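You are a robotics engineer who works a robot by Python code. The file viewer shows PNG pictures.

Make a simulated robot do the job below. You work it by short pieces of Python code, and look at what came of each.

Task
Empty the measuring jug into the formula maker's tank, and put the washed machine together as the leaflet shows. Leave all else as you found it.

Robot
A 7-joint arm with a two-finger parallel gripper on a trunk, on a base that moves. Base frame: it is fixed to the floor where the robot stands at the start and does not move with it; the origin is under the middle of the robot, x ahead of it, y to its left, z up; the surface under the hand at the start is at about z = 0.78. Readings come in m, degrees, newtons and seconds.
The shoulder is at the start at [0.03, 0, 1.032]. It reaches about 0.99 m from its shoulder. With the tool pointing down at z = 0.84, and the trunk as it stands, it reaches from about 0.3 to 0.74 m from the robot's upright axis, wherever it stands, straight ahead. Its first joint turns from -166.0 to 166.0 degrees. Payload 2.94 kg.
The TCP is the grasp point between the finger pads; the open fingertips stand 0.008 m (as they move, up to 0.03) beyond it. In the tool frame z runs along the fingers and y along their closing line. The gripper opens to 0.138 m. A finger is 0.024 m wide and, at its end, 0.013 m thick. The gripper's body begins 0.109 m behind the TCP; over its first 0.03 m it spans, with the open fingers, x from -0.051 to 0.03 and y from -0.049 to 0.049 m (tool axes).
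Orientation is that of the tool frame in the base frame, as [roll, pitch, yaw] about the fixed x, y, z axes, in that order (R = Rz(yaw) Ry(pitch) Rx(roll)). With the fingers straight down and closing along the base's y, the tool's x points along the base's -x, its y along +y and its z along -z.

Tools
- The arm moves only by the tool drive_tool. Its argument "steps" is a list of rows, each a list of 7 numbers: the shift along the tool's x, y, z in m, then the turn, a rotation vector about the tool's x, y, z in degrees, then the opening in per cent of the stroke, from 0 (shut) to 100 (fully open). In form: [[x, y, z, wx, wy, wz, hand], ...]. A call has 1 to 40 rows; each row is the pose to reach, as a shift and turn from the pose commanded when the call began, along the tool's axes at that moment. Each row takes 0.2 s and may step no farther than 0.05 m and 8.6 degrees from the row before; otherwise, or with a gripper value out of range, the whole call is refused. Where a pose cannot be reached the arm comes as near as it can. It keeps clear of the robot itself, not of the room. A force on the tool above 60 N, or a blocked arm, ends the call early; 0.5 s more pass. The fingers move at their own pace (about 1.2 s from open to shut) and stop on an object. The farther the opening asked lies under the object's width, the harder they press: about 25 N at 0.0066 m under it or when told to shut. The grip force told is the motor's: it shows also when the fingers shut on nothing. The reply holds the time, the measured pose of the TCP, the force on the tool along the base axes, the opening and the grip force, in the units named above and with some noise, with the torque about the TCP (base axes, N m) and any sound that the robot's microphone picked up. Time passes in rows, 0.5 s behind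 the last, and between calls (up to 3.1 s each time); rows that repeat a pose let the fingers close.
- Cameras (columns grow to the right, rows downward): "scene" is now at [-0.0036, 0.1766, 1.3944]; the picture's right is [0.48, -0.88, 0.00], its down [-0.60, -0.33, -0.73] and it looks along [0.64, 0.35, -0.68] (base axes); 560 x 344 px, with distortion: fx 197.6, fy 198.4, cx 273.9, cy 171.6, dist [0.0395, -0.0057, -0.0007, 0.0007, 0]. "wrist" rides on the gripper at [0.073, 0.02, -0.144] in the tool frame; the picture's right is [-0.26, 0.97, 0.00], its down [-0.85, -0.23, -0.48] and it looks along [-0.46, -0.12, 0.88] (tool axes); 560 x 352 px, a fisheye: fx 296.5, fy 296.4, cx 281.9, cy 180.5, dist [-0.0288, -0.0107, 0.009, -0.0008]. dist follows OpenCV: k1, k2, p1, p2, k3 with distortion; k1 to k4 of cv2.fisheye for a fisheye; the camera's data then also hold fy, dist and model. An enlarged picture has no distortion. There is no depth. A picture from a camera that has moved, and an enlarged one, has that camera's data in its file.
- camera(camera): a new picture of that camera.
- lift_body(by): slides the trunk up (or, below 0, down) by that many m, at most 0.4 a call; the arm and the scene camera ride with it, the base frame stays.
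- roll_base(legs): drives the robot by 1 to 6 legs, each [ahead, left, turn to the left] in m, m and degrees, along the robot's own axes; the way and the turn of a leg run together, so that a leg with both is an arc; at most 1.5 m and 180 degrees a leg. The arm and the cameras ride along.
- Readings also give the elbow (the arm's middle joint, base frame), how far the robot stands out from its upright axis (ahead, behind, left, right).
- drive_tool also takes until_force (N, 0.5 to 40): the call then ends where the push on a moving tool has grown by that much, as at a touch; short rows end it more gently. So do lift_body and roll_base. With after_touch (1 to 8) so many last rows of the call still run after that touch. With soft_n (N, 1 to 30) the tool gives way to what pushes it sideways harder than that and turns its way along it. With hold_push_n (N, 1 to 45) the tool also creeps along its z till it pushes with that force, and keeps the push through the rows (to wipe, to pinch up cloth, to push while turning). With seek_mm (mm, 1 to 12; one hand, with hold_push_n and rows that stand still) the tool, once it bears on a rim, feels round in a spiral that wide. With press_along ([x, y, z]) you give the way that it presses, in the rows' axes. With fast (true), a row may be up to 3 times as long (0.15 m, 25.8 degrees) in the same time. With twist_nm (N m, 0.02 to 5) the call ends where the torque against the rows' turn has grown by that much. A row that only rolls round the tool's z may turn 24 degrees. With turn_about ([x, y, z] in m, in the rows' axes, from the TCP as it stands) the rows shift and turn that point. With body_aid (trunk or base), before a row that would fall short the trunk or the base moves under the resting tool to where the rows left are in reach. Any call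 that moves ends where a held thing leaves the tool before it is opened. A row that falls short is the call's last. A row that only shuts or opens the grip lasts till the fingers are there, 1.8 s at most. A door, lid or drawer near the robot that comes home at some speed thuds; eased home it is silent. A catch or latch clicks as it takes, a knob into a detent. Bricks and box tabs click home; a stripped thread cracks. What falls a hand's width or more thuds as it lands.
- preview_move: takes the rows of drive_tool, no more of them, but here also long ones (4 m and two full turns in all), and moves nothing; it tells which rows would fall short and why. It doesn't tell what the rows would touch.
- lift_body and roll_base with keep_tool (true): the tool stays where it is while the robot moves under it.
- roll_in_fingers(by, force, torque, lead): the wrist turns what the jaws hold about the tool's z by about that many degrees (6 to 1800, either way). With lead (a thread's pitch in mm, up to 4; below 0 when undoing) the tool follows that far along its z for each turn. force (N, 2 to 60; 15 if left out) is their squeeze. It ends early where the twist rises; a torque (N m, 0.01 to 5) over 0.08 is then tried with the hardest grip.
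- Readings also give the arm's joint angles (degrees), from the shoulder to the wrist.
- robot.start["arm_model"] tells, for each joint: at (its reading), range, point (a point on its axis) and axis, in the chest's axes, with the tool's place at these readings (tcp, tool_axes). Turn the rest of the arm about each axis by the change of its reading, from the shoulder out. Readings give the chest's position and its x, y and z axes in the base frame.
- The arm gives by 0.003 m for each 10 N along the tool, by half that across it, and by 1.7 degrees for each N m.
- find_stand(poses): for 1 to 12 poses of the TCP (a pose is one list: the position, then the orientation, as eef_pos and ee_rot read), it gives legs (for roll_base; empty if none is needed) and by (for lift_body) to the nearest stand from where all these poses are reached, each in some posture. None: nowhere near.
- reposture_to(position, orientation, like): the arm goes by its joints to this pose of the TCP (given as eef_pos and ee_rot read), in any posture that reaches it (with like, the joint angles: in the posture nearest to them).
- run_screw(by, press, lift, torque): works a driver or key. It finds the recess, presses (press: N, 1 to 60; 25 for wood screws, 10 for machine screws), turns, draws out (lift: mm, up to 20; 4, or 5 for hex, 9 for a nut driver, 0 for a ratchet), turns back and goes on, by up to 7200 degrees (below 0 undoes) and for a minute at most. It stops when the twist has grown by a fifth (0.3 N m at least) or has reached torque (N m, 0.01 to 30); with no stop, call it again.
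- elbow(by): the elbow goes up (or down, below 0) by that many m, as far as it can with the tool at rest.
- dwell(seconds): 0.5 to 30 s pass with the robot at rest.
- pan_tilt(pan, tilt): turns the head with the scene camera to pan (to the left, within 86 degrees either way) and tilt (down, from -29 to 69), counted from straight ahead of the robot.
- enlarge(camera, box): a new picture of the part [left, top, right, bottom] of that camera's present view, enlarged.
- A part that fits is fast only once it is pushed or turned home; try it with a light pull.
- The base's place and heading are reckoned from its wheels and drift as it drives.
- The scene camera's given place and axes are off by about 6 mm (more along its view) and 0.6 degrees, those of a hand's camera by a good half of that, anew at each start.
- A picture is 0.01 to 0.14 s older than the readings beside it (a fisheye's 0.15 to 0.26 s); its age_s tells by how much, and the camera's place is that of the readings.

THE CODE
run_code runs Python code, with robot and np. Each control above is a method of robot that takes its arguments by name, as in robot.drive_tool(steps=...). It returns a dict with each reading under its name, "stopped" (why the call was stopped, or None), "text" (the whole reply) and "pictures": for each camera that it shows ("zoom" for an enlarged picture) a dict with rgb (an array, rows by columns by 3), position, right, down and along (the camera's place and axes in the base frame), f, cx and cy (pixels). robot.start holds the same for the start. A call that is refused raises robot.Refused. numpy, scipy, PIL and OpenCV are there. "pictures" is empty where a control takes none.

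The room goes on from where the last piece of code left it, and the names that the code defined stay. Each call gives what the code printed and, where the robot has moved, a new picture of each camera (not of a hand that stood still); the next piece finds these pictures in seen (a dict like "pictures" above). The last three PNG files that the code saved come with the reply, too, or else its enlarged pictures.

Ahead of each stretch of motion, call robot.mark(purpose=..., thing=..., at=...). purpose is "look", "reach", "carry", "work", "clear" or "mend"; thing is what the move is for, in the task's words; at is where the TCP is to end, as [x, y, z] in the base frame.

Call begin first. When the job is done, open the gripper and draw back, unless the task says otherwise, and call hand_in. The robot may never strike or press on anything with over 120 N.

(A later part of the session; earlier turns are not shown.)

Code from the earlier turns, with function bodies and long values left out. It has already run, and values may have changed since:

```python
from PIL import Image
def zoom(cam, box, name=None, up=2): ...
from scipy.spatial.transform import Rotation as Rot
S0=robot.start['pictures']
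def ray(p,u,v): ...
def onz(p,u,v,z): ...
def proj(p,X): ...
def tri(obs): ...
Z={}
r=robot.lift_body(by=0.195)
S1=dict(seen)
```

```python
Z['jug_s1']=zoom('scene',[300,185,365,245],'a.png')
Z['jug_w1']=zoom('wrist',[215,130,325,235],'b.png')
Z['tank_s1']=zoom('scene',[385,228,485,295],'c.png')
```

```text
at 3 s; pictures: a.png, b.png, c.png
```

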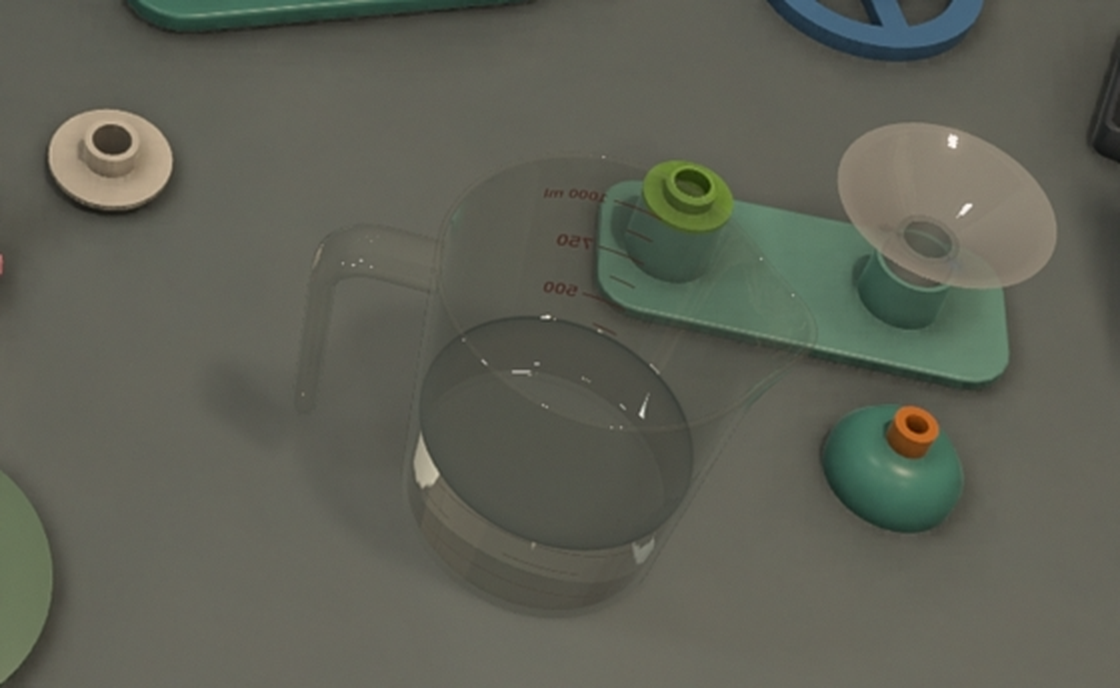

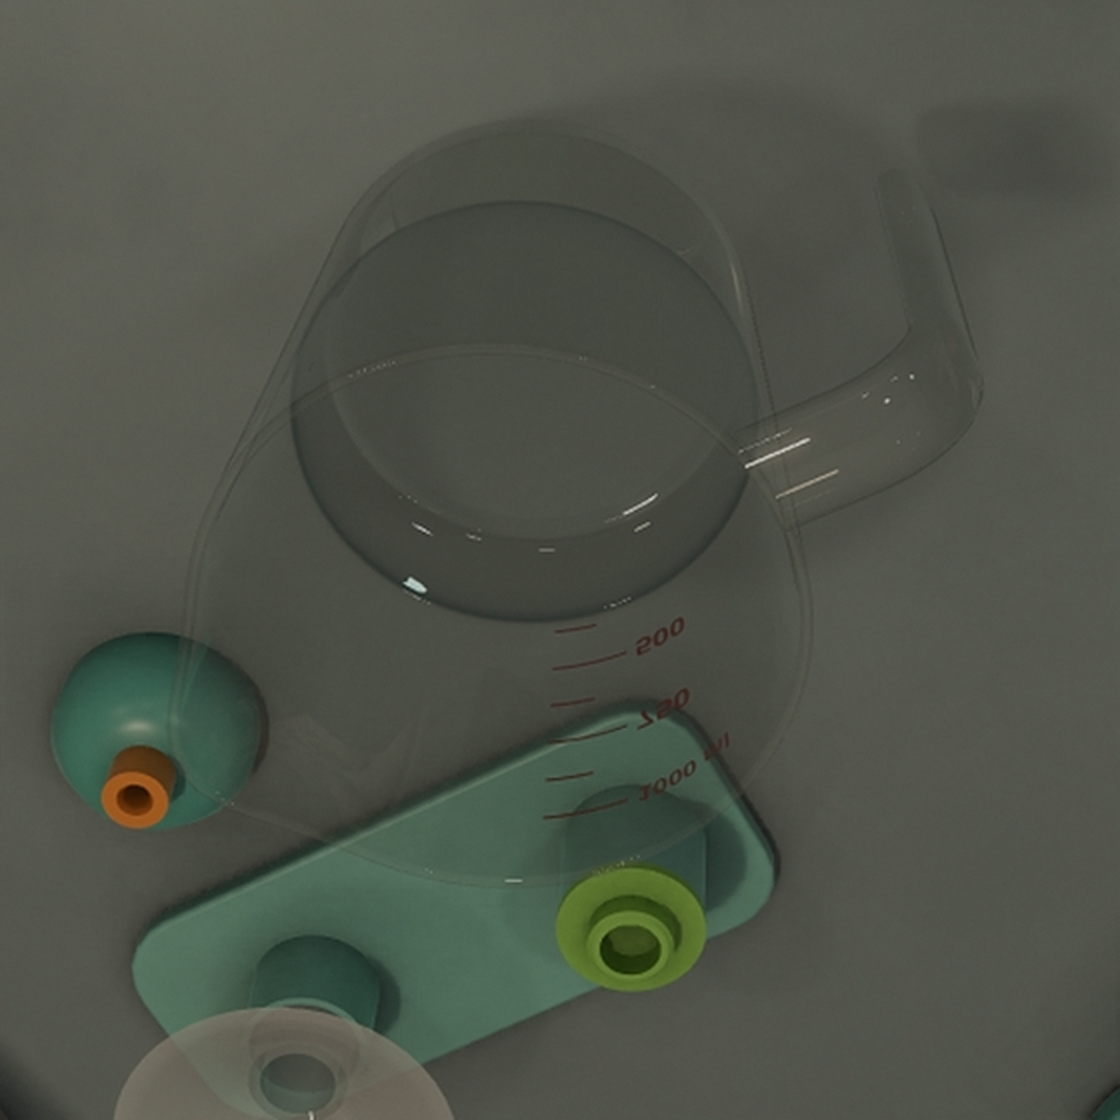

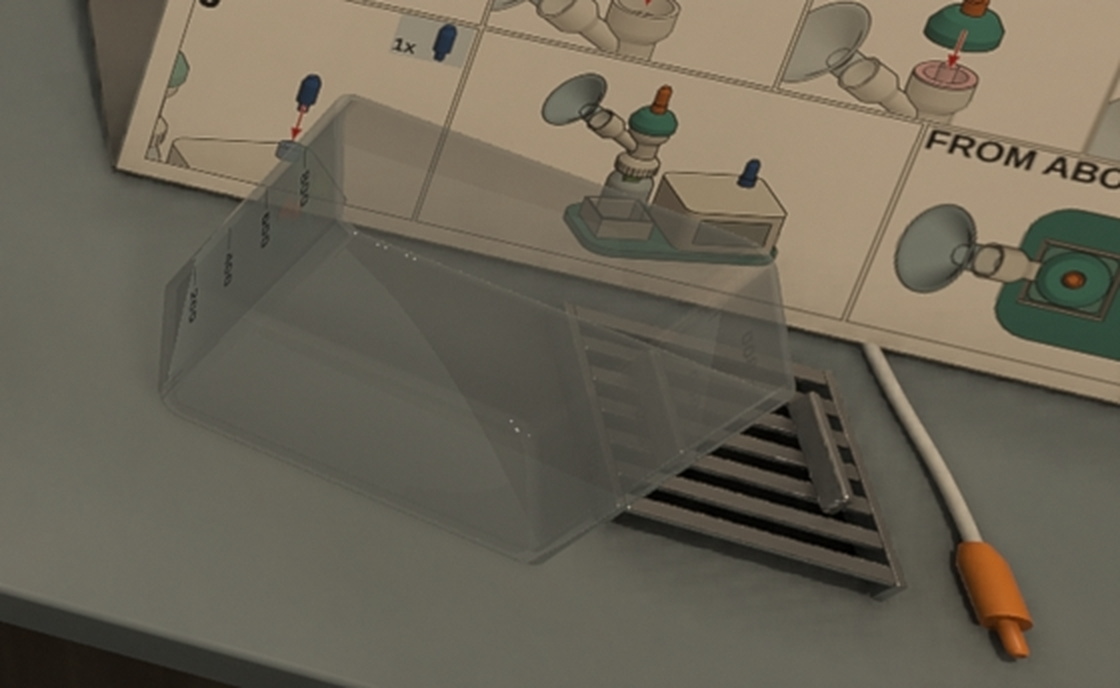

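```python
Z['leaf_s1']=zoom('scene',[120,125,285,240],'a.png')
Z['leaf2_s1']=zoom('scene',[375,165,560,310],'b.png')
Z['tray_w1']=zoom('wrist',[190,235,310,305],'c.png')
```

```text
at 3 s; pictures: a.png, b.png, c.png
```

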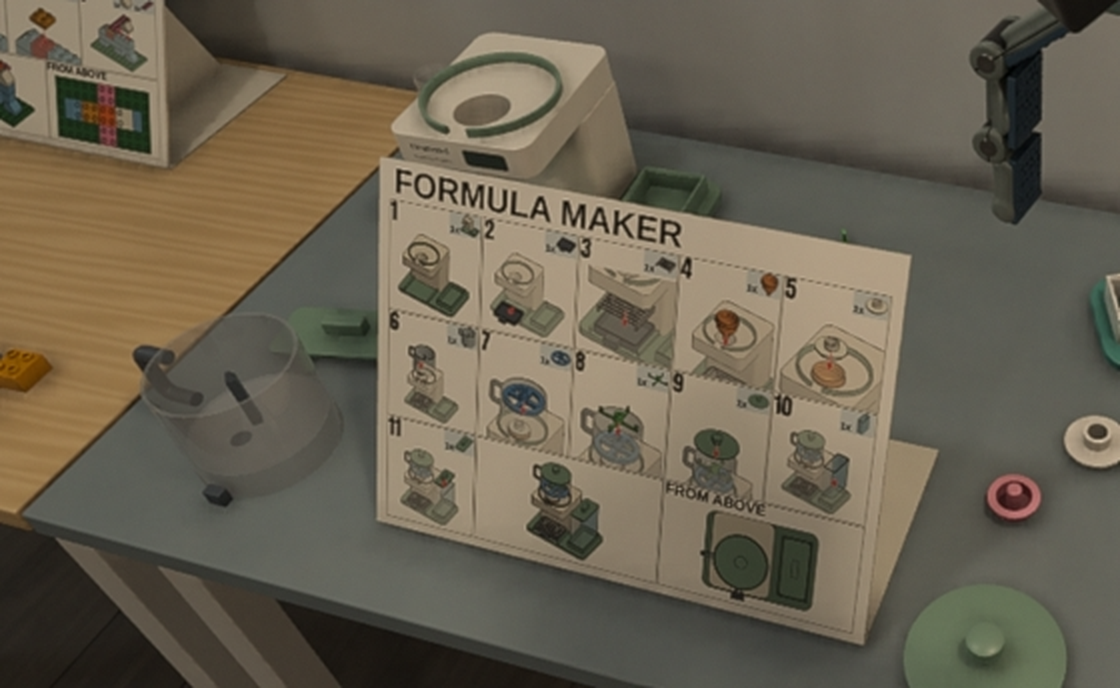

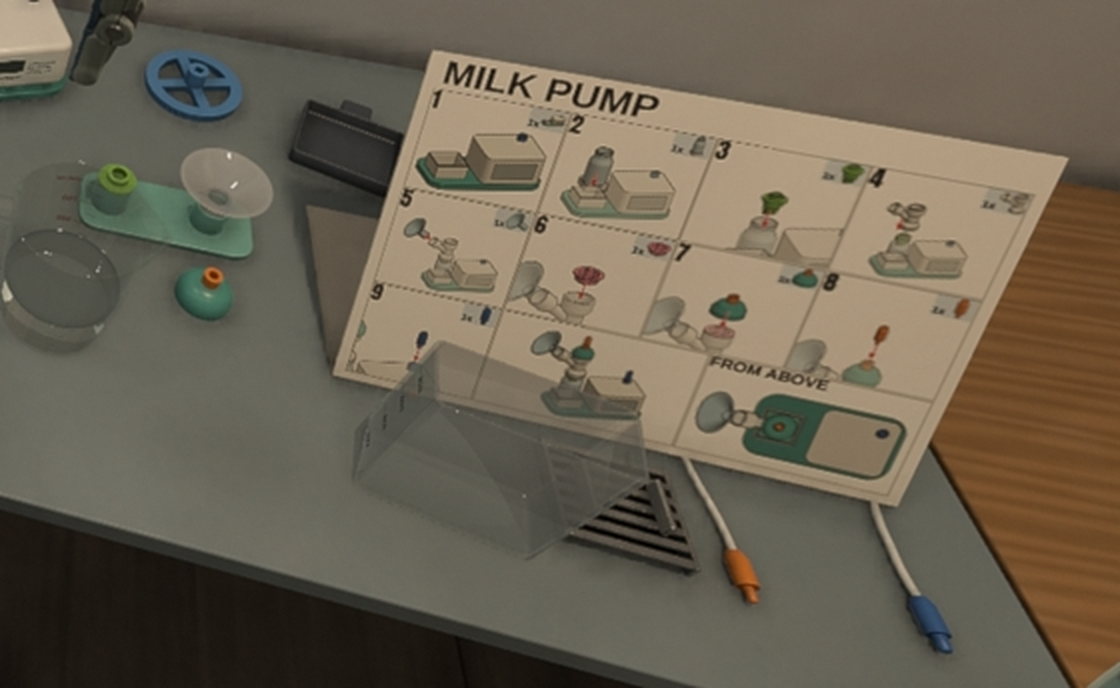

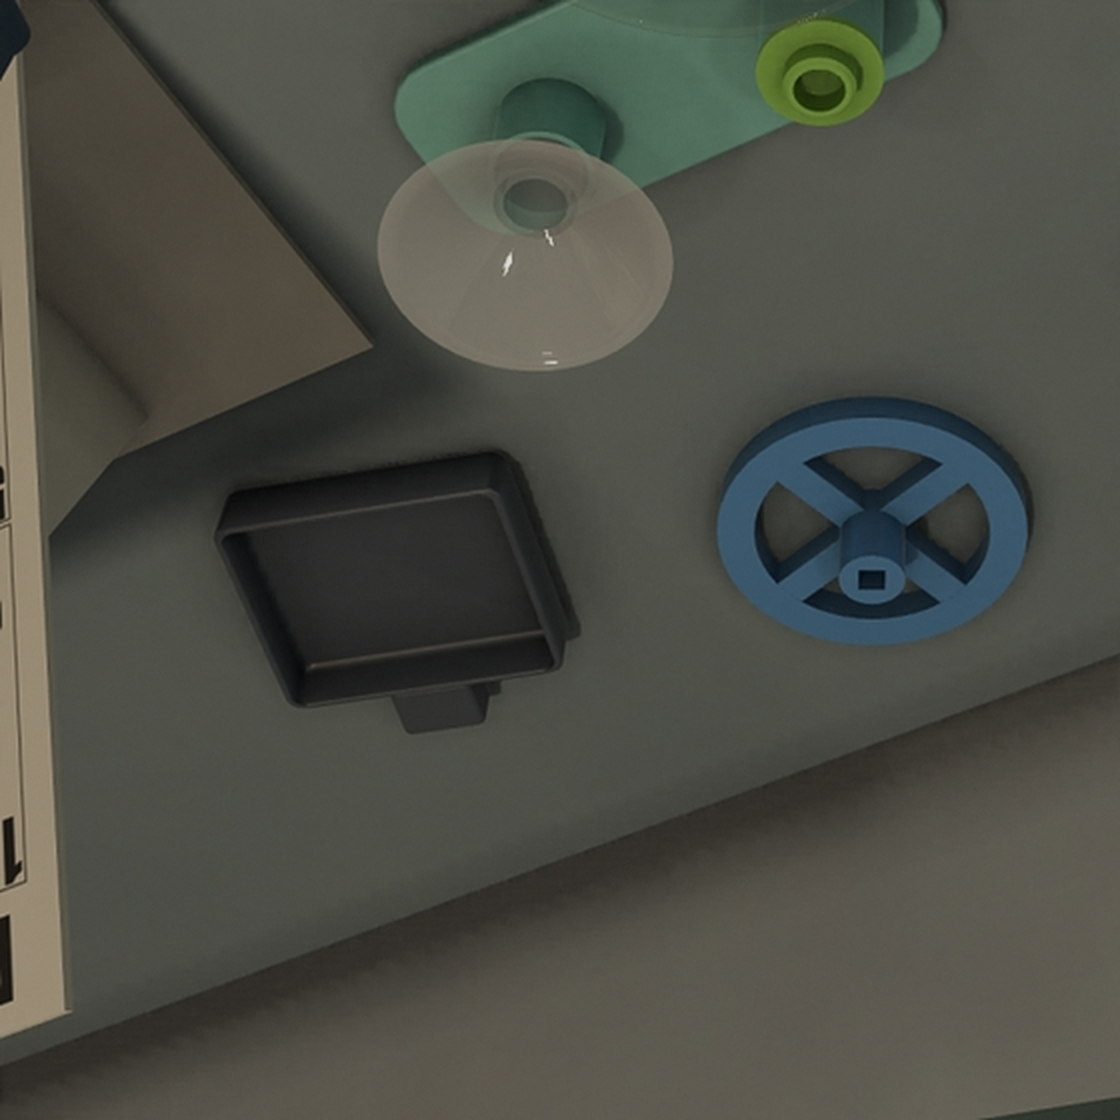

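```python
def T(*obs):
    return tri([(Z[k],U/2,V/2) for k,U,V in obs])
def O(k,U,V,z): return onz(Z[k],U/2,V/2,z)
def show(k,name,up=2):
    im=Image.fromarray(Z[k]['rgb']); im.resize((im.width*up, im.height*up), Image.LANCZOS).save(name)
print('orange nub ss',T(('jug_s0',976,406),('jug_s1',916,424)))
print('orange nub ww',T(('jug_w0',117,743),('jug_w1',135,799)))
print('orange nub all',T(('jug_s0',976,406),('jug_s1',916,424),('jug_w0',117,743),('jug_w1',135,799)))
print('green ss',T(('jug_s0',723,171),('jug_s1',691,182)))
print('green ww',T(('jug_w0',601,887),('jug_w1',630,948)))
print('green all',T(('jug_s0',723,171),('jug_s1',691,182),('jug_w0',601,887),('jug_w1',630,948)))
print('handle tip ss',T(('jug_s0',312,388),('jug_s1',303,405)))
print('handle tip ww',T(('jug_w0',868,182),('jug_w1',893,178)))
print('handle tip all',T(('jug_s0',312,388),('jug_s1',303,405),('jug_w0',868,182),('jug_w1',893,178)))
print('leaf2 BL',T(('tank_s0',110,221),('tank_s1',113,168)))
print('grate FR',T(('tank_s0',914,583),('tank_s1',903,585)))
print('tank top BL',T(('tank_s0',380,101),('tank_s1',349,95)))
print('tank top FR',T(('tank_s0',861,363),('tank_s1',793,394)))
print('tank bottom FR',T(('tank_s0',548,566),('tank_s1',533,564)))
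print('tank bottom FL',T(('tank_s0',172,418),('tank_s1',162,398)))
print('lid knob ww',tri([(S0['wrist'],367,95.5),(S1['wrist'],341.5,76.5)]))
show('leaf_s0','a.png'); show('mach_s0','b.png'); show('lid_w0','c.png')
print(S1['scene']['position'],S1['wrist']['position'])
```

```text
orange nub ss (array([0.6267, 0.0611, 0.8129]), [0.0, 0.0])
orange nub ww (array([0.6208, 0.0586, 0.8106]), [0.0009, 0.0009])
orange nub all (array([0.6151, 0.0632, 0.8222]), [0.001, 0.0031, 0.0036, 0.0007])
green ss (array([0.6884, 0.1688, 0.8306]), [0.0002, 0.0002])
green ww (array([0.6854, 0.1671, 0.826 ]), [0.0005, 0.0005])
green all (array([0.6796, 0.1691, 0.8359]), [0.0015, 0.0029, 0.0034, 0.001])
handle tip ss (array([0.5199, 0.275 , 0.8131]), [0.0001, 0.0001])
handle tip ww (array([0.515 , 0.2758, 0.8027]), [0.0002, 0.0002])
handle tip all (array([0.5061, 0.2747, 0.8267]), [0.0025, 0.0042, 0.005, 0.0017])
leaf2 BL (array([ 0.5945, -0.054 ,  0.784 ]), [0.0002, 0.0002])
grate FR (array([ 0.5544, -0.3161,  0.7908]), [0.0002, 0.0002])
tank top BL (array([ 0.5562, -0.0824,  0.928 ]), [0.0002, 0.0002])
tank top FR (array([ 0.5112, -0.2107,  0.9245]), [0.0004, 0.0004])
tank bottom FR (array([ 0.5045, -0.2045,  0.7829]), [0.0002, 0.0002])
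tank bottom FL (array([ 0.5052, -0.0813,  0.7812]), [0.0003, 0.0003])
lid knob ww (array([0.3864, 0.3925, 0.7973]), [0.0013, 0.0013])
[-0.0036  0.1766  1.5902] [0.2714 0.2937 1.4138]
at 3 s; pictures: a.png, b.png, c.png
```

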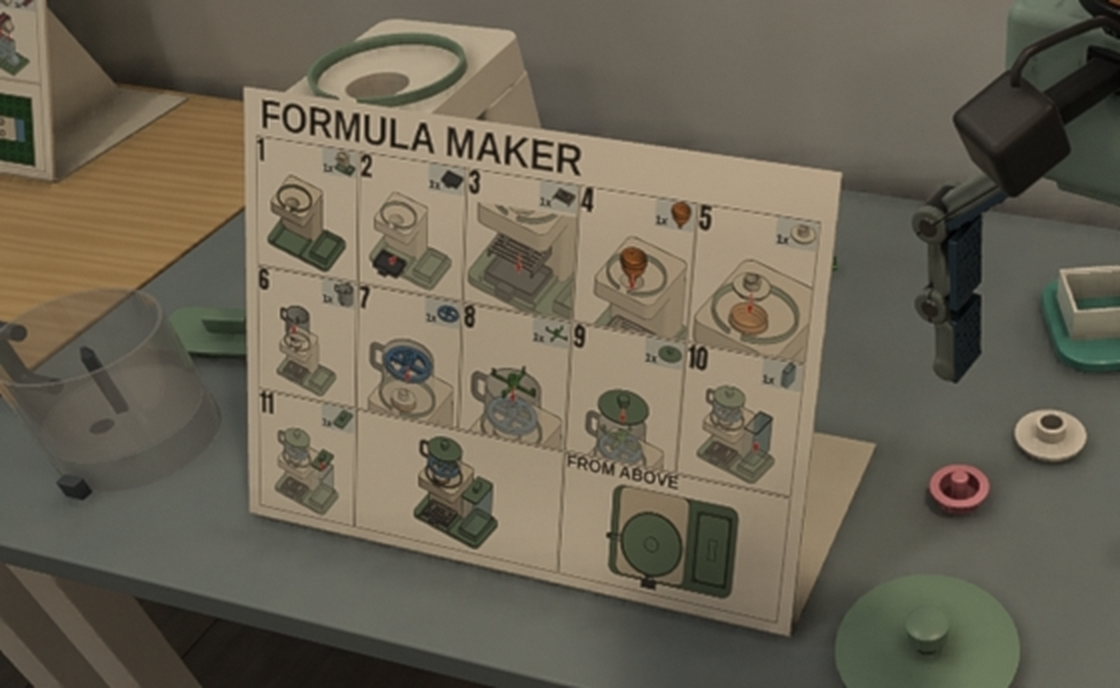

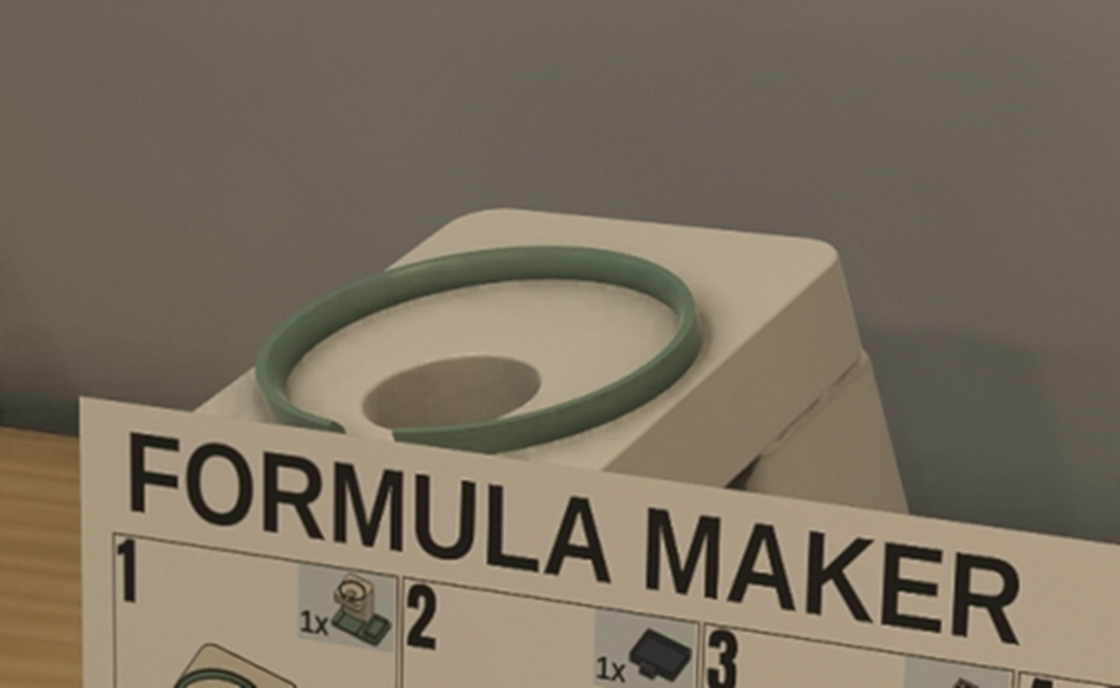

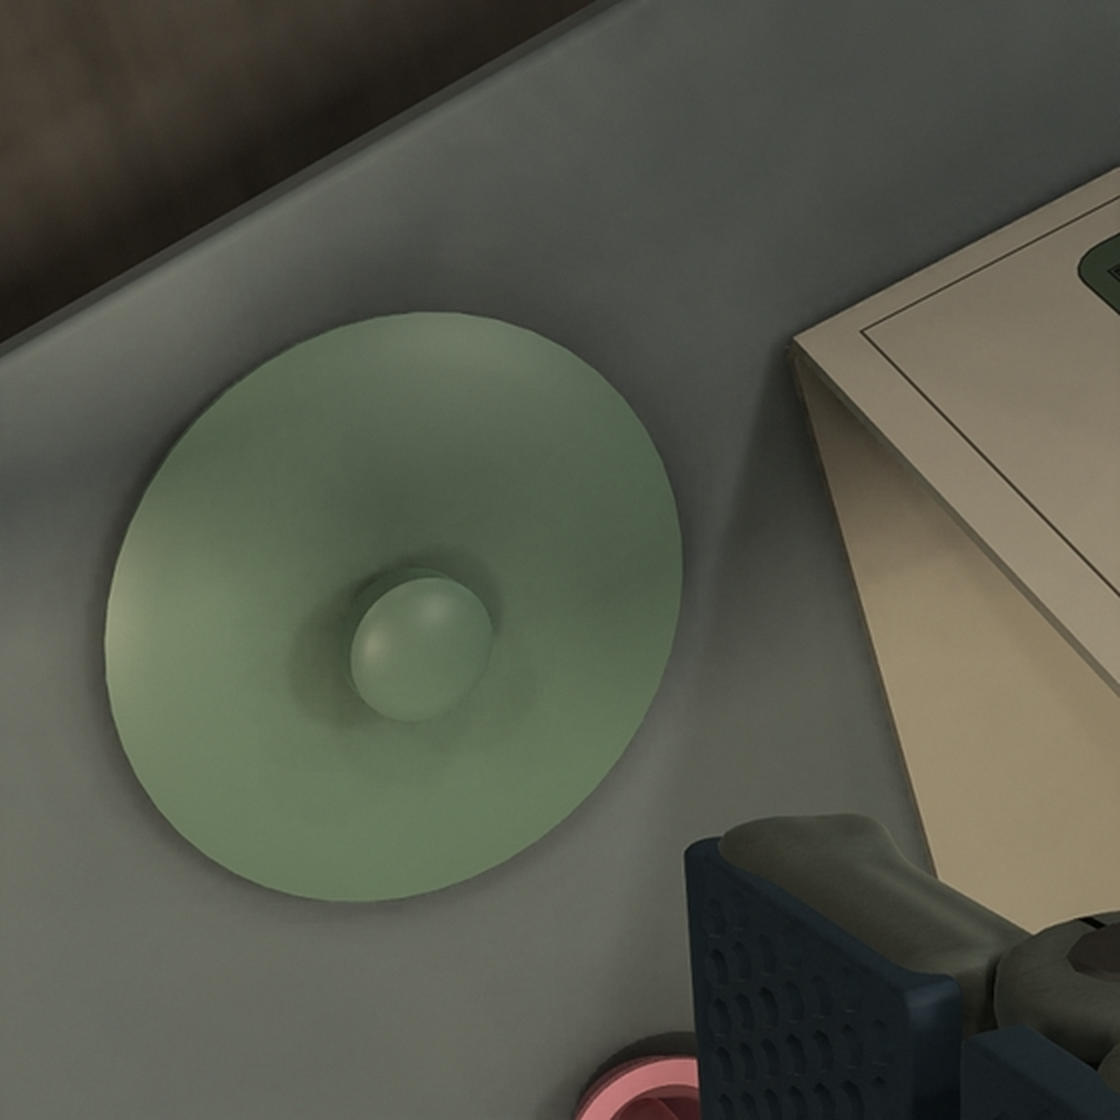

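```python
TH=np.radians(13.5)
N=np.array([np.cos(TH),np.sin(TH),0]); L=np.array([-np.sin(TH),np.cos(TH),0]); UP=np.array([0,0,1.])
def tb(X): X=np.array(X); return np.array([X@N,X@L,X[2]])
def bt(n,l,z): return n*N+l*L+z*UP
def P(n,X): print(n,X[0],'tb',tb(X[0]),X[1])
P('leaf TL',T(('leaf_s0',244,87),('leaf_s1',380,158)))
P('leaf TR',T(('leaf_s0',842,173),('leaf_s1',911,255)))
P('leaf BL',T(('leaf_s0',249,513),('leaf_s1',377,521)))
P('leaf BR',T(('leaf_s0',791,635),('leaf_s1',863,644)))
P('leaf foot',T(('leaf_s0',876,444),('leaf_s1',938,450)))
P('hole',T(('mach_s0',452,395),('mach_s1',407,292)))
P('notchR',T(('mach_s0',394,430),('mach_s1',373,332)))
P('head BR top',T(('mach_s0',833,247),('mach_s1',661,162)))
P('head BR bottom',T(('mach_s0',864,350),('mach_s1',682,229)))
P('shaft top',T(('leaf_s0',86,349),('leaf_s1',229,372)))
P('key',T(('leaf_s0',73,483),('leaf_s1',217,491)))
P('tanklid knob',T(('leaf_s0',203,319),('leaf_s1',322,321)))
P('cap',T(('leaf_s0',1052,421),('leaf_s1',1098,432)))
P('lidknob',T(('leaf_s0',928,625),('leaf_s1',985,639)))
for n,(U,V) in dict(headFL=(217,330),headFR=(505,372),headBL=(420,130),headBR=(661,162),ringL=(273,280),ringR=(577,230)).items():
    X=O('mach_s1',U,V,1.02); print(n,X,tb(X))
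for n,(U,V) in dict(corner=(22,516),edge=(600,655),backedge=(640,130),backedge2=(1100,208),leftedge=(300,245),sockBL=(646,167),sockBR=(706,177)).items():
    X=O('leaf_s1',U,V,0.782); print(n,X,tb(X))
for n,(U,V) in dict(edge=(10,497),edge2=(880,682),redge=(935,445),redge2=(1065,680),BL=(333,376),BR=(897,505),foot=(307,207),back=(400,65)).items():
    X=O('leaf2_s1',U,V,0.782); print(n,X,tb(X))
```

```text
leaf TL [0.4081 0.9155 1.0445] tb [0.6105 0.795  1.0445] [0.0003, 0.0003]
leaf TR [0.5094 0.511  1.0404] tb [0.6146 0.378  1.0404] [0.0003, 0.0003]
leaf BL [0.2635 0.8834 0.7823] tb [0.4624 0.7974 0.7823] [0.0006, 0.0006]
leaf BR [0.3623 0.4762 0.7785] tb [0.4634 0.3784 0.7785] [0.0003, 0.0003]
leaf foot [0.5487 0.5192 0.779 ] tb [0.6548 0.3768 0.779 ] [0.0001, 0.0001]
hole [0.5777 1.0216 0.9478] tb [0.8002 0.8586 0.9478] [0.0005, 0.0005]
notchR [0.5387 0.9972 0.9593] tb [0.7566 0.8439 0.9593] [0.0004, 0.0004]
head BR top [0.7141 0.9958 0.9472] tb [0.9269 0.8016 0.9472] [0.0003, 0.0003]
head BR bottom [0.7076 0.9857 0.9164] tb [0.9182 0.7933 0.9164] [0.0005, 0.0005]
shaft top [0.2819 1.0381 0.8634] tb [0.5165 0.9436 0.8634] [0.0005, 0.0005]
key [0.2196 1.0206 0.7862] tb [0.4518 0.9412 0.7862] [0.0007, 0.0007]
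tanklid knob [0.3934 1.1005 0.7943] tb [0.6395 0.9782 0.7943] [0.0008, 0.0008]
cap [0.6138 0.3995 0.8034] tb [0.6901 0.2451 0.8034] [0.0003, 0.0003]
lidknob [0.3982 0.3917 0.8008] tb [0.4787 0.2879 0.8008] [0.0001, 0.0001]
headFL [0.459  0.9721 1.02  ] [0.6732 0.8381 1.02  ]
headFR [0.4922 0.8548 1.02  ] [0.6781 0.7163 1.02  ]
headBL [0.6031 1.011  1.02  ] [0.8224 0.8423 1.02  ]
headBR [0.6331 0.9029 1.02  ] [0.8264 0.7301 1.02  ]
ringL [0.4932 0.9793 1.02  ] [0.7082 0.8371 1.02  ]
ringR [0.5776 0.8981 1.02  ] [0.7713 0.7385 1.02  ]
corner [0.1286 1.1428 0.782 ] [0.3918 1.0812 0.782 ]
edge [0.2595 0.6418 0.782 ] [0.4022 0.5635 0.782 ]
backedge [0.786  1.0512 0.782 ] [1.0096 0.8386 0.782 ]
backedge2 [0.9105 0.5301 0.782 ] [1.0091 0.3029 0.782 ]
leftedge [0.4647 1.2256 0.782 ] [0.738  1.0832 0.782 ]
sockBL [0.7355 0.9997 0.782 ] [0.9485 0.8004 0.782 ]
sockBR [0.753  0.9304 0.782 ] [0.9494 0.7289 0.782 ]
edge [0.3586 0.1619 0.782 ] [0.3865 0.0737 0.782 ]
edge2 [ 0.5328 -0.4246  0.782 ] [ 0.419  -0.5372  0.782 ]
redge [ 0.7714 -0.5083  0.782 ] [ 0.6314 -0.6743  0.782 ]
redge2 [ 0.5975 -0.5409  0.782 ] [ 0.4547 -0.6655  0.782 ]
BL [ 0.5954 -0.0565  0.782 ] [ 0.5658 -0.1939  0.782 ]
BR [ 0.6939 -0.4674  0.782 ] [ 0.5657 -0.6164  0.782 ]
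foot [ 0.7809 -0.0128  0.782 ] [ 0.7563 -0.1947  0.782 ]
back [ 1.0535 -0.0832  0.782 ] [ 1.0049 -0.3268  0.782 ]
at 3 s; pictures: none, as the robot has not moved
```

```python
for i in range(3):
    r=robot.camera(camera='wrist'); p=r['pictures']['wrist']
    print(p['position'],p['right'],p['down'],p['along'])
print(r.keys()); print(r['text'])
from scipy.optimize import least_squares
def fitcircle(obs,x0,fixz=None):
    # obs: list of (key,[(U,V),...]) ; horizontal circle
    rs=[(ray(Z[k],U/2,V/2)) for k,pts in obs for U,V in pts]
    def res(x):
        z=x[2] if fixz is None else fixz
        return [np.linalg.norm((o+d*(z-o[2])/d[2])[:2]-x[:2])-x[3] for o,d in rs]+([x[2]-fixz] if fixz is not None else [])
    s=least_squares(res,x0); return s.x, round(float(np.std(s.fun)),5)
rim_w0=('jug_w0',[(450,456),(320,475),(230,519),(170,570),(620,487),(720,552),(775,640),(788,720),(760,820),(545,950),(450,955)])
rim_w1=('jug_w1',[(480,344),(370,367),(280,418),(225,478),(585,358),(700,415),(790,515),(812,610),(785,725),(620,865),(515,886),(430,877)])
rim_s1=('jug_s1',[(560,153),(480,180),(440,250),(455,320),(520,392),(620,430),(690,425),(620,158)])
rim_s0=('jug_s0',[(475,160),(468,205),(500,123),(560,312),(660,348),(740,350),(707,111),(770,143)])
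print('rim w',fitcircle([rim_w0,rim_w1],[0.54,0.17,0.91,0.06]))
print('rim s',fitcircle([rim_s0,rim_s1],[0.54,0.17,0.91,0.06]))
wat_w0=('jug_w0',[(485,218),(255,405),(727,425),(510,604),(310,278),(660,282),(330,548),(670,542)])
wat_w1=('jug_w1',[(520,201),(291,405),(757,420),(535,621),(350,270),(690,262),(360,560),(690,563)])
print('water w',fitcircle([wat_w0,wat_w1],[0.54,0.17,0.82,0.05]))
bot_w0=('jug_w0',[(500,105),(400,128),(330,182),(600,125),(680,187)])
bot_w1=('jug_w1',[(530,118),(430,145),(365,195),(630,142),(705,205)])
print('bottom w',fitcircle([bot_w0,bot_w1],[0.54,0.17,0.78,0.05],fixz=0.782))
print('spout w',T(('jug_w0',128,850),('jug_w1',178,760)))
print('spout s',T(('jug_s0',889,268),('jug_s1',816,342)))
print('handle root w',T(('jug_w0',708,521),('jug_w1',741,428)),T(('jug_w0',768,615),('jug_w1',790,527)))
print('handle corner w',T(('jug_w0',968,465),('jug_w1',983,390)))
```

```text
[0.2714 0.2937 1.4138] [ 0.2618  0.9651 -0.    ] [ 0.8486 -0.2302  0.4762] [ 0.4596 -0.1247 -0.8794]
[0.2714 0.2937 1.4138] [ 0.2618  0.9651 -0.    ] [ 0.8486 -0.2302  0.4762] [ 0.4596 -0.1247 -0.8794]
[0.2714 0.2937 1.4138] [ 0.2618  0.9651 -0.    ] [ 0.8486 -0.2302  0.4762] [ 0.4596 -0.1247 -0.8794]
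dict_keys(['stopped', 'text', 'taken', 'pictures'])
taken
rim w (array([0.5401, 0.1834, 0.9182, 0.061 ]), 0.00052)
rim s (array([0.5459, 0.1843, 0.9209, 0.0595]), 0.00047)
water w (array([0.5401, 0.1833, 0.8251, 0.0523]), 0.00065)
bottom w (array([0.5341, 0.1859, 0.782 , 0.0491]), 0.00099)
spout w (array([0.5499, 0.1145, 0.9228]), [0.0002, 0.0002])
spout s (array([0.5557, 0.1143, 0.9219]), [0.0003, 0.0003])
handle root w (array([0.5155, 0.238 , 0.907 ]), [0.0008, 0.0008]) (array([0.5383, 0.2427, 0.9084]), [0.0, 0.0])
handle corner w (array([0.5277, 0.2848, 0.8911]), [0.0003, 0.0003])
at 3 s; pictures: none, as the robot has not moved
```

```python
from scipy.spatial.transform import Slerp
AM=robot.start['arm_model']
def Rz(a): return Rot.from_euler('z',a,degrees=True).as_matrix()
def Rax(ax,a): ax=np.array(ax,float); return Rot.from_rotvec(ax/np.linalg.norm(ax)*np.radians(a)).as_matrix()
def frame(z,x):
    z=np.array(z,float);z/=np.linalg.norm(z);x=np.array(x,float);x=x-z*(x@z);x/=np.linalg.norm(x)
    return np.stack([x,np.cross(z,x),z],1)
def hd(a): return np.array([np.cos(np.radians(a)),np.sin(np.radians(a)),0])
def meas(r): return np.array(r['eef_pos'],float),Rot.from_euler('xyz',r['ee_rot'],degrees=True).as_matrix()
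def eul(R): return Rot.from_matrix(R).as_euler('xyz',degrees=True)
def fk(q,full=False):
    M=np.eye(4);pts=[]
    for i in range(7):
        p=np.array(AM['point'][i]);R=Rax(AM['axis'][i],q[i]-AM['at'][i])
        pts.append(M[:3,:3]@p+M[:3,3])
        A=np.eye(4);A[:3,:3]=R;A[:3,3]=p-R@p;M=M@A
    out=(M[:3,:3]@np.array(AM['tcp'])+M[:3,3], M[:3,:3]@np.array(AM['tool_axes']).T)
    return out+(np.array(pts),) if full else out
ST=dict(p=np.array([0.3442,0.2755,1.2695]),R=frame([0,0,-1],[-1,0,0]),g=100.,last=None)
def plan(wps,v=0.04,w=7.5,sm=2.0,start=None):
    # wps: list of dict(p,R,g,v,w,hold)
    p,R,g=start if start else (ST['p'],ST['R'],ST['g'])
    ts=[0.];Ps=[np.array(p,float)];Rs=[R];Gs=[g]
    for k in wps:
        p2=np.array(k.get('p',Ps[-1]),float);R2=k.get('R',Rs[-1]);g2=k.get('g',Gs[-1])
        a=np.degrees(Rot.from_matrix(Rs[-1].T@R2).magnitude())
        dt=max(np.linalg.norm(p2-Ps[-1])/k.get('v',v),a/k.get('w',w),k.get('t',0),1e-3)
        ts.append(ts[-1]+dt);Ps.append(p2);Rs.append(R2);Gs.append(g2)
    ts=np.array(ts);Ps=np.array(Ps);sl=Slerp(ts,Rot.from_matrix(np.array(Rs)))
    n=max(1,int(np.ceil(ts[-1]+sm-1e-6)));out=[]
    for t in np.linspace(0,ts[-1]+sm,n+1)[1:]:
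        tt=np.clip(t-np.linspace(0,sm,21),0,ts[-1])
        out.append((np.array([np.interp(tt,ts,Ps[:,i]).mean() for i in range(3)]),sl(tt).mean().as_matrix(),float(np.interp(min(t-sm/2,ts[-1]),ts,Gs))))
    return out
def rows_of(tr):
    return [[float(x) for x in list(ST['R'].T@(p-ST['p']))+list(Rot.from_matrix(ST['R'].T@R).as_rotvec(degrees=True))+[min(100,max(0,g))]] for p,R,g in tr]
def brief(r):
    return {k:r.get(k) for k in ['stopped','clock','eef_pos','ee_rot','contact_force','wrist_torque','opening','finger_force','joint angles','elbow','chest position','robot x, y, heading']}
def run(tr,verbose=True,**kw):
    r=None
    for i in range(0,len(tr),40):
        part=tr[i:i+40]
        r=robot.drive_tool(steps=rows_of(part),**kw)
        pm,Rm=meas(r);ST['last']=r
        if r['stopped'] or any(k in kw for k in ('hold_push_n','soft_n')):
            ST.update(p=pm,R=(Rm if np.degrees(Rot.from_matrix(Rm.T@part[-1][1]).magnitude())>0.7 else part[-1][1]),g=part[-1][2]);break
        ST.update(p=part[-1][0],R=part[-1][1],g=part[-1][2])
    if verbose:
        print(r['text']); print('err',pm-ST['p'],Rot.from_matrix(Rm@ST['R'].T).as_rotvec(degrees=True))
    return r
def go(wps,v=0.04,w=7.5,sm=2.0,verbose=True,**kw): return run(plan(wps,v,w,sm),verbose,**kw)
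def prev(poses):
    r=robot.preview_move(steps=rows_of([(np.array(p,float),R,ST['g']) for p,R in poses])); print(r['text']); return r
def pct(w): return 100*w/0.138

JUG=np.array([0.541,0.1835,0.78]); JY=-79.5; AL=45
def jugR(yaw,al): s=hd(yaw); a=np.radians(al); return frame(s*np.cos(a)-UP*np.sin(a), s*np.sin(a)+UP*np.cos(a))
Rg=jugR(JY,AL); pg=JUG+UP*0.074
lip_t=Rg.T@(JUG+hd(JY)*0.071+UP*0.14-pg)
print('lip in tool',lip_t)
def pourpose(th,lip,yaw=-88): R=jugR(yaw,AL+th); return lip-R@lip_t,R
poses=[(pg-Rg[:,2]*0.16,Rg),(pg,Rg),(pg+UP*0.08,Rg)]+[pourpose(th,np.array([0.53,-0.11,0.96])) for th in (30,45,60,75,90,100,110,120)]
prev(poses)
```

```text
lip in tool [0.0969 0.     0.0035]
every row is in reach
at 3 s; pictures: scene, wrist
```

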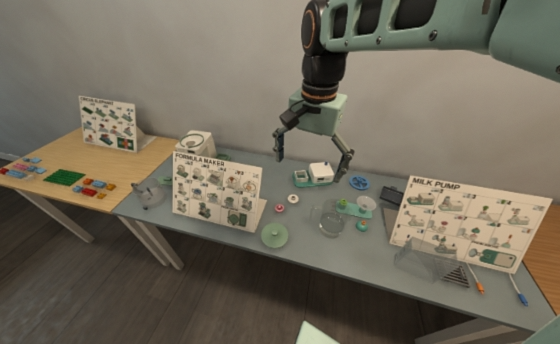

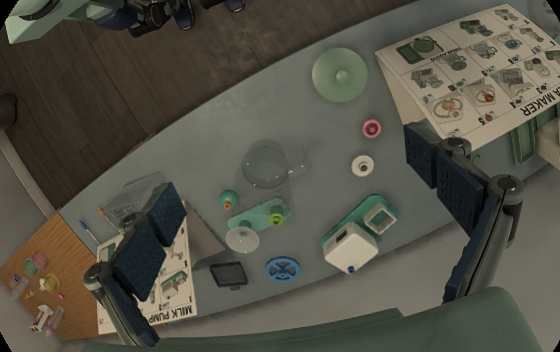

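```python
robot.mark(purpose="reach", thing="measuring jug", at=pg.tolist())
pre=pg-hd(JY)*0.06+UP*0.11
r=go([dict(p=pre,R=Rg)])
q=r['joint angles']; print(fk(q)[0]+np.array(r['chest position']))
Z['jug_w2']=zoom('wrist',[110,0,460,300],'a.png')
```

```text
clock: 6.6
eef_pos: [0.5291, 0.243, 0.9644]
ee_rot: [179.6, -45.1, -79.4]
contact_force: [0.0, 0.4, 0.8]
wrist_torque: [-0.03, 0.03, -0.01]
opening: 0.1379
finger_force: 0.0
joint angles: [-34.9, 66.1, 15.4, 63.5, -49.4, 87.2, -36.4]
elbow: [0.3051, 0.2044, 1.3425]
joints allow a turn about the tool's z of: [260.0, -140.0]
trunk travel left (down, up): [-0.447, 0.007]
robot x, y, heading: [-0.0015, 0.0024, 0.1]
stands out: [0.615, 0.283, 0.49, 0.283]
chest position: [-0.0016, 0.0001, 1.2284]
chest axes: [[1.0, 0.0, -0.0001], [0.0, 1.0, -0.0002], [0.0001, 0.0002, 1.0]]
head pan, tilt: [28.6, 43.1]
err [-0.001   0.0005  0.0004] [-0.1501  0.2595 -0.1831]
[0.5273 0.2427 0.9653]
at 7 s; pictures: scene, wrist, a.png
```

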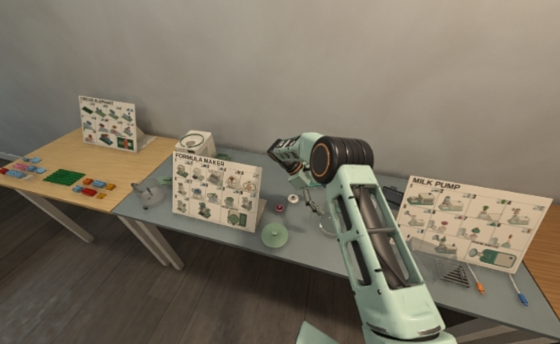

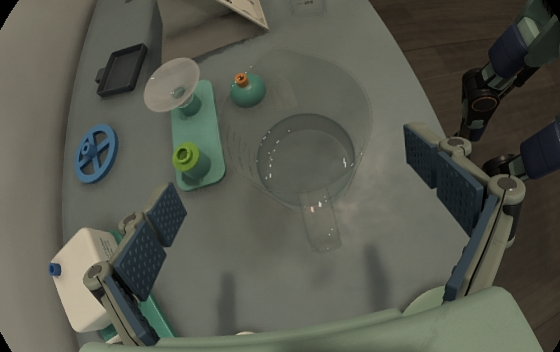

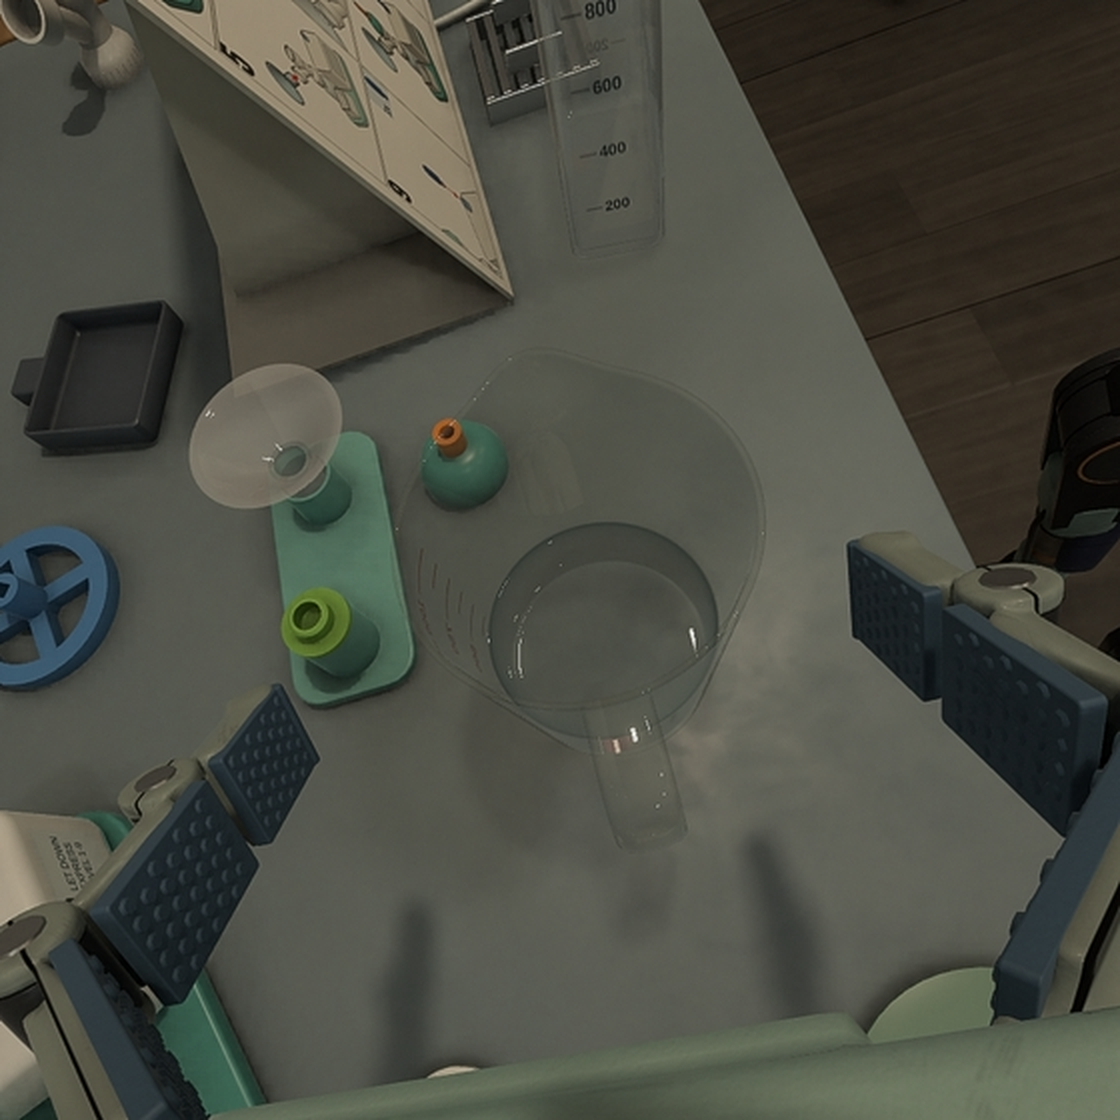

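```python
S2=dict(seen)
Z['tank_w2']=zoom('wrist',[220,0,345,100],'a.png')
Z['fR_w2']=zoom('wrist',[395,115,495,235],'b.png')
Z['fL_w2']=zoom('wrist',[100,175,200,310],'c.png')
Z['tray_w2']=zoom('wrist',[70,35,215,190])
rim_w2=('jug_w2',[(765,520),(745,436),(690,392),(752,595),(715,652),(645,693),(570,709),(495,696),(440,652),(408,595),(398,528)])
print('rim w2',fitcircle([rim_w2],[0.54,0.17,0.91,0.06],fixz=0.92))
print('rim w all',fitcircle([rim_w0,rim_w1,rim_w2],[0.54,0.17,0.91,0.06]))
print('spout',O('jug_w2',535,348,0.921),'handle',O('jug_w2',620,850,0.895),O('jug_w2',688,835,0.895))
print('tank bottom',O('tank_w2',0,0,0.782),O('jug_w2',574,256,0.782),O('jug_w2',664,243,0.782))
print('nub',T(('jug_w0',117,743),('jug_w1',135,799),('jug_w2',446,431)))
print('green',T(('jug_w0',601,887),('jug_w1',630,948),('jug_w2',307,615)))
print('leaf2 BL',O('jug_w2',513,298,0.782))
print(Z['jug_w2']['position'],ST['R'].T@(Z['jug_w2']['position']-ST['p']))
```

```text
rim w2 (array([0.5274, 0.1818, 0.92  , 0.0604]), 0.00076)
rim w all (array([0.5283, 0.1878, 0.9333, 0.0581]), 0.00233)
spout [0.5399 0.1108 0.921 ] handle [0.5189 0.2831 0.895 ] [0.4975 0.2789 0.895 ]
tank bottom [ 0.6788 -0.188   0.782 ] [ 0.5416 -0.0809  0.782 ] [ 0.4862 -0.0793  0.782 ]
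nub (array([0.6084, 0.0666, 0.8261]), [0.001, 0.0035, 0.0025])
green (array([0.6682, 0.1719, 0.8437]), [0.0012, 0.004, 0.0028])
leaf2 BL [ 0.5807 -0.056   0.782 ]
[0.5018 0.2895 1.1172] [ 0.072   0.0192 -0.1447]
at 7 s; pictures: a.png, b.png, c.png
```

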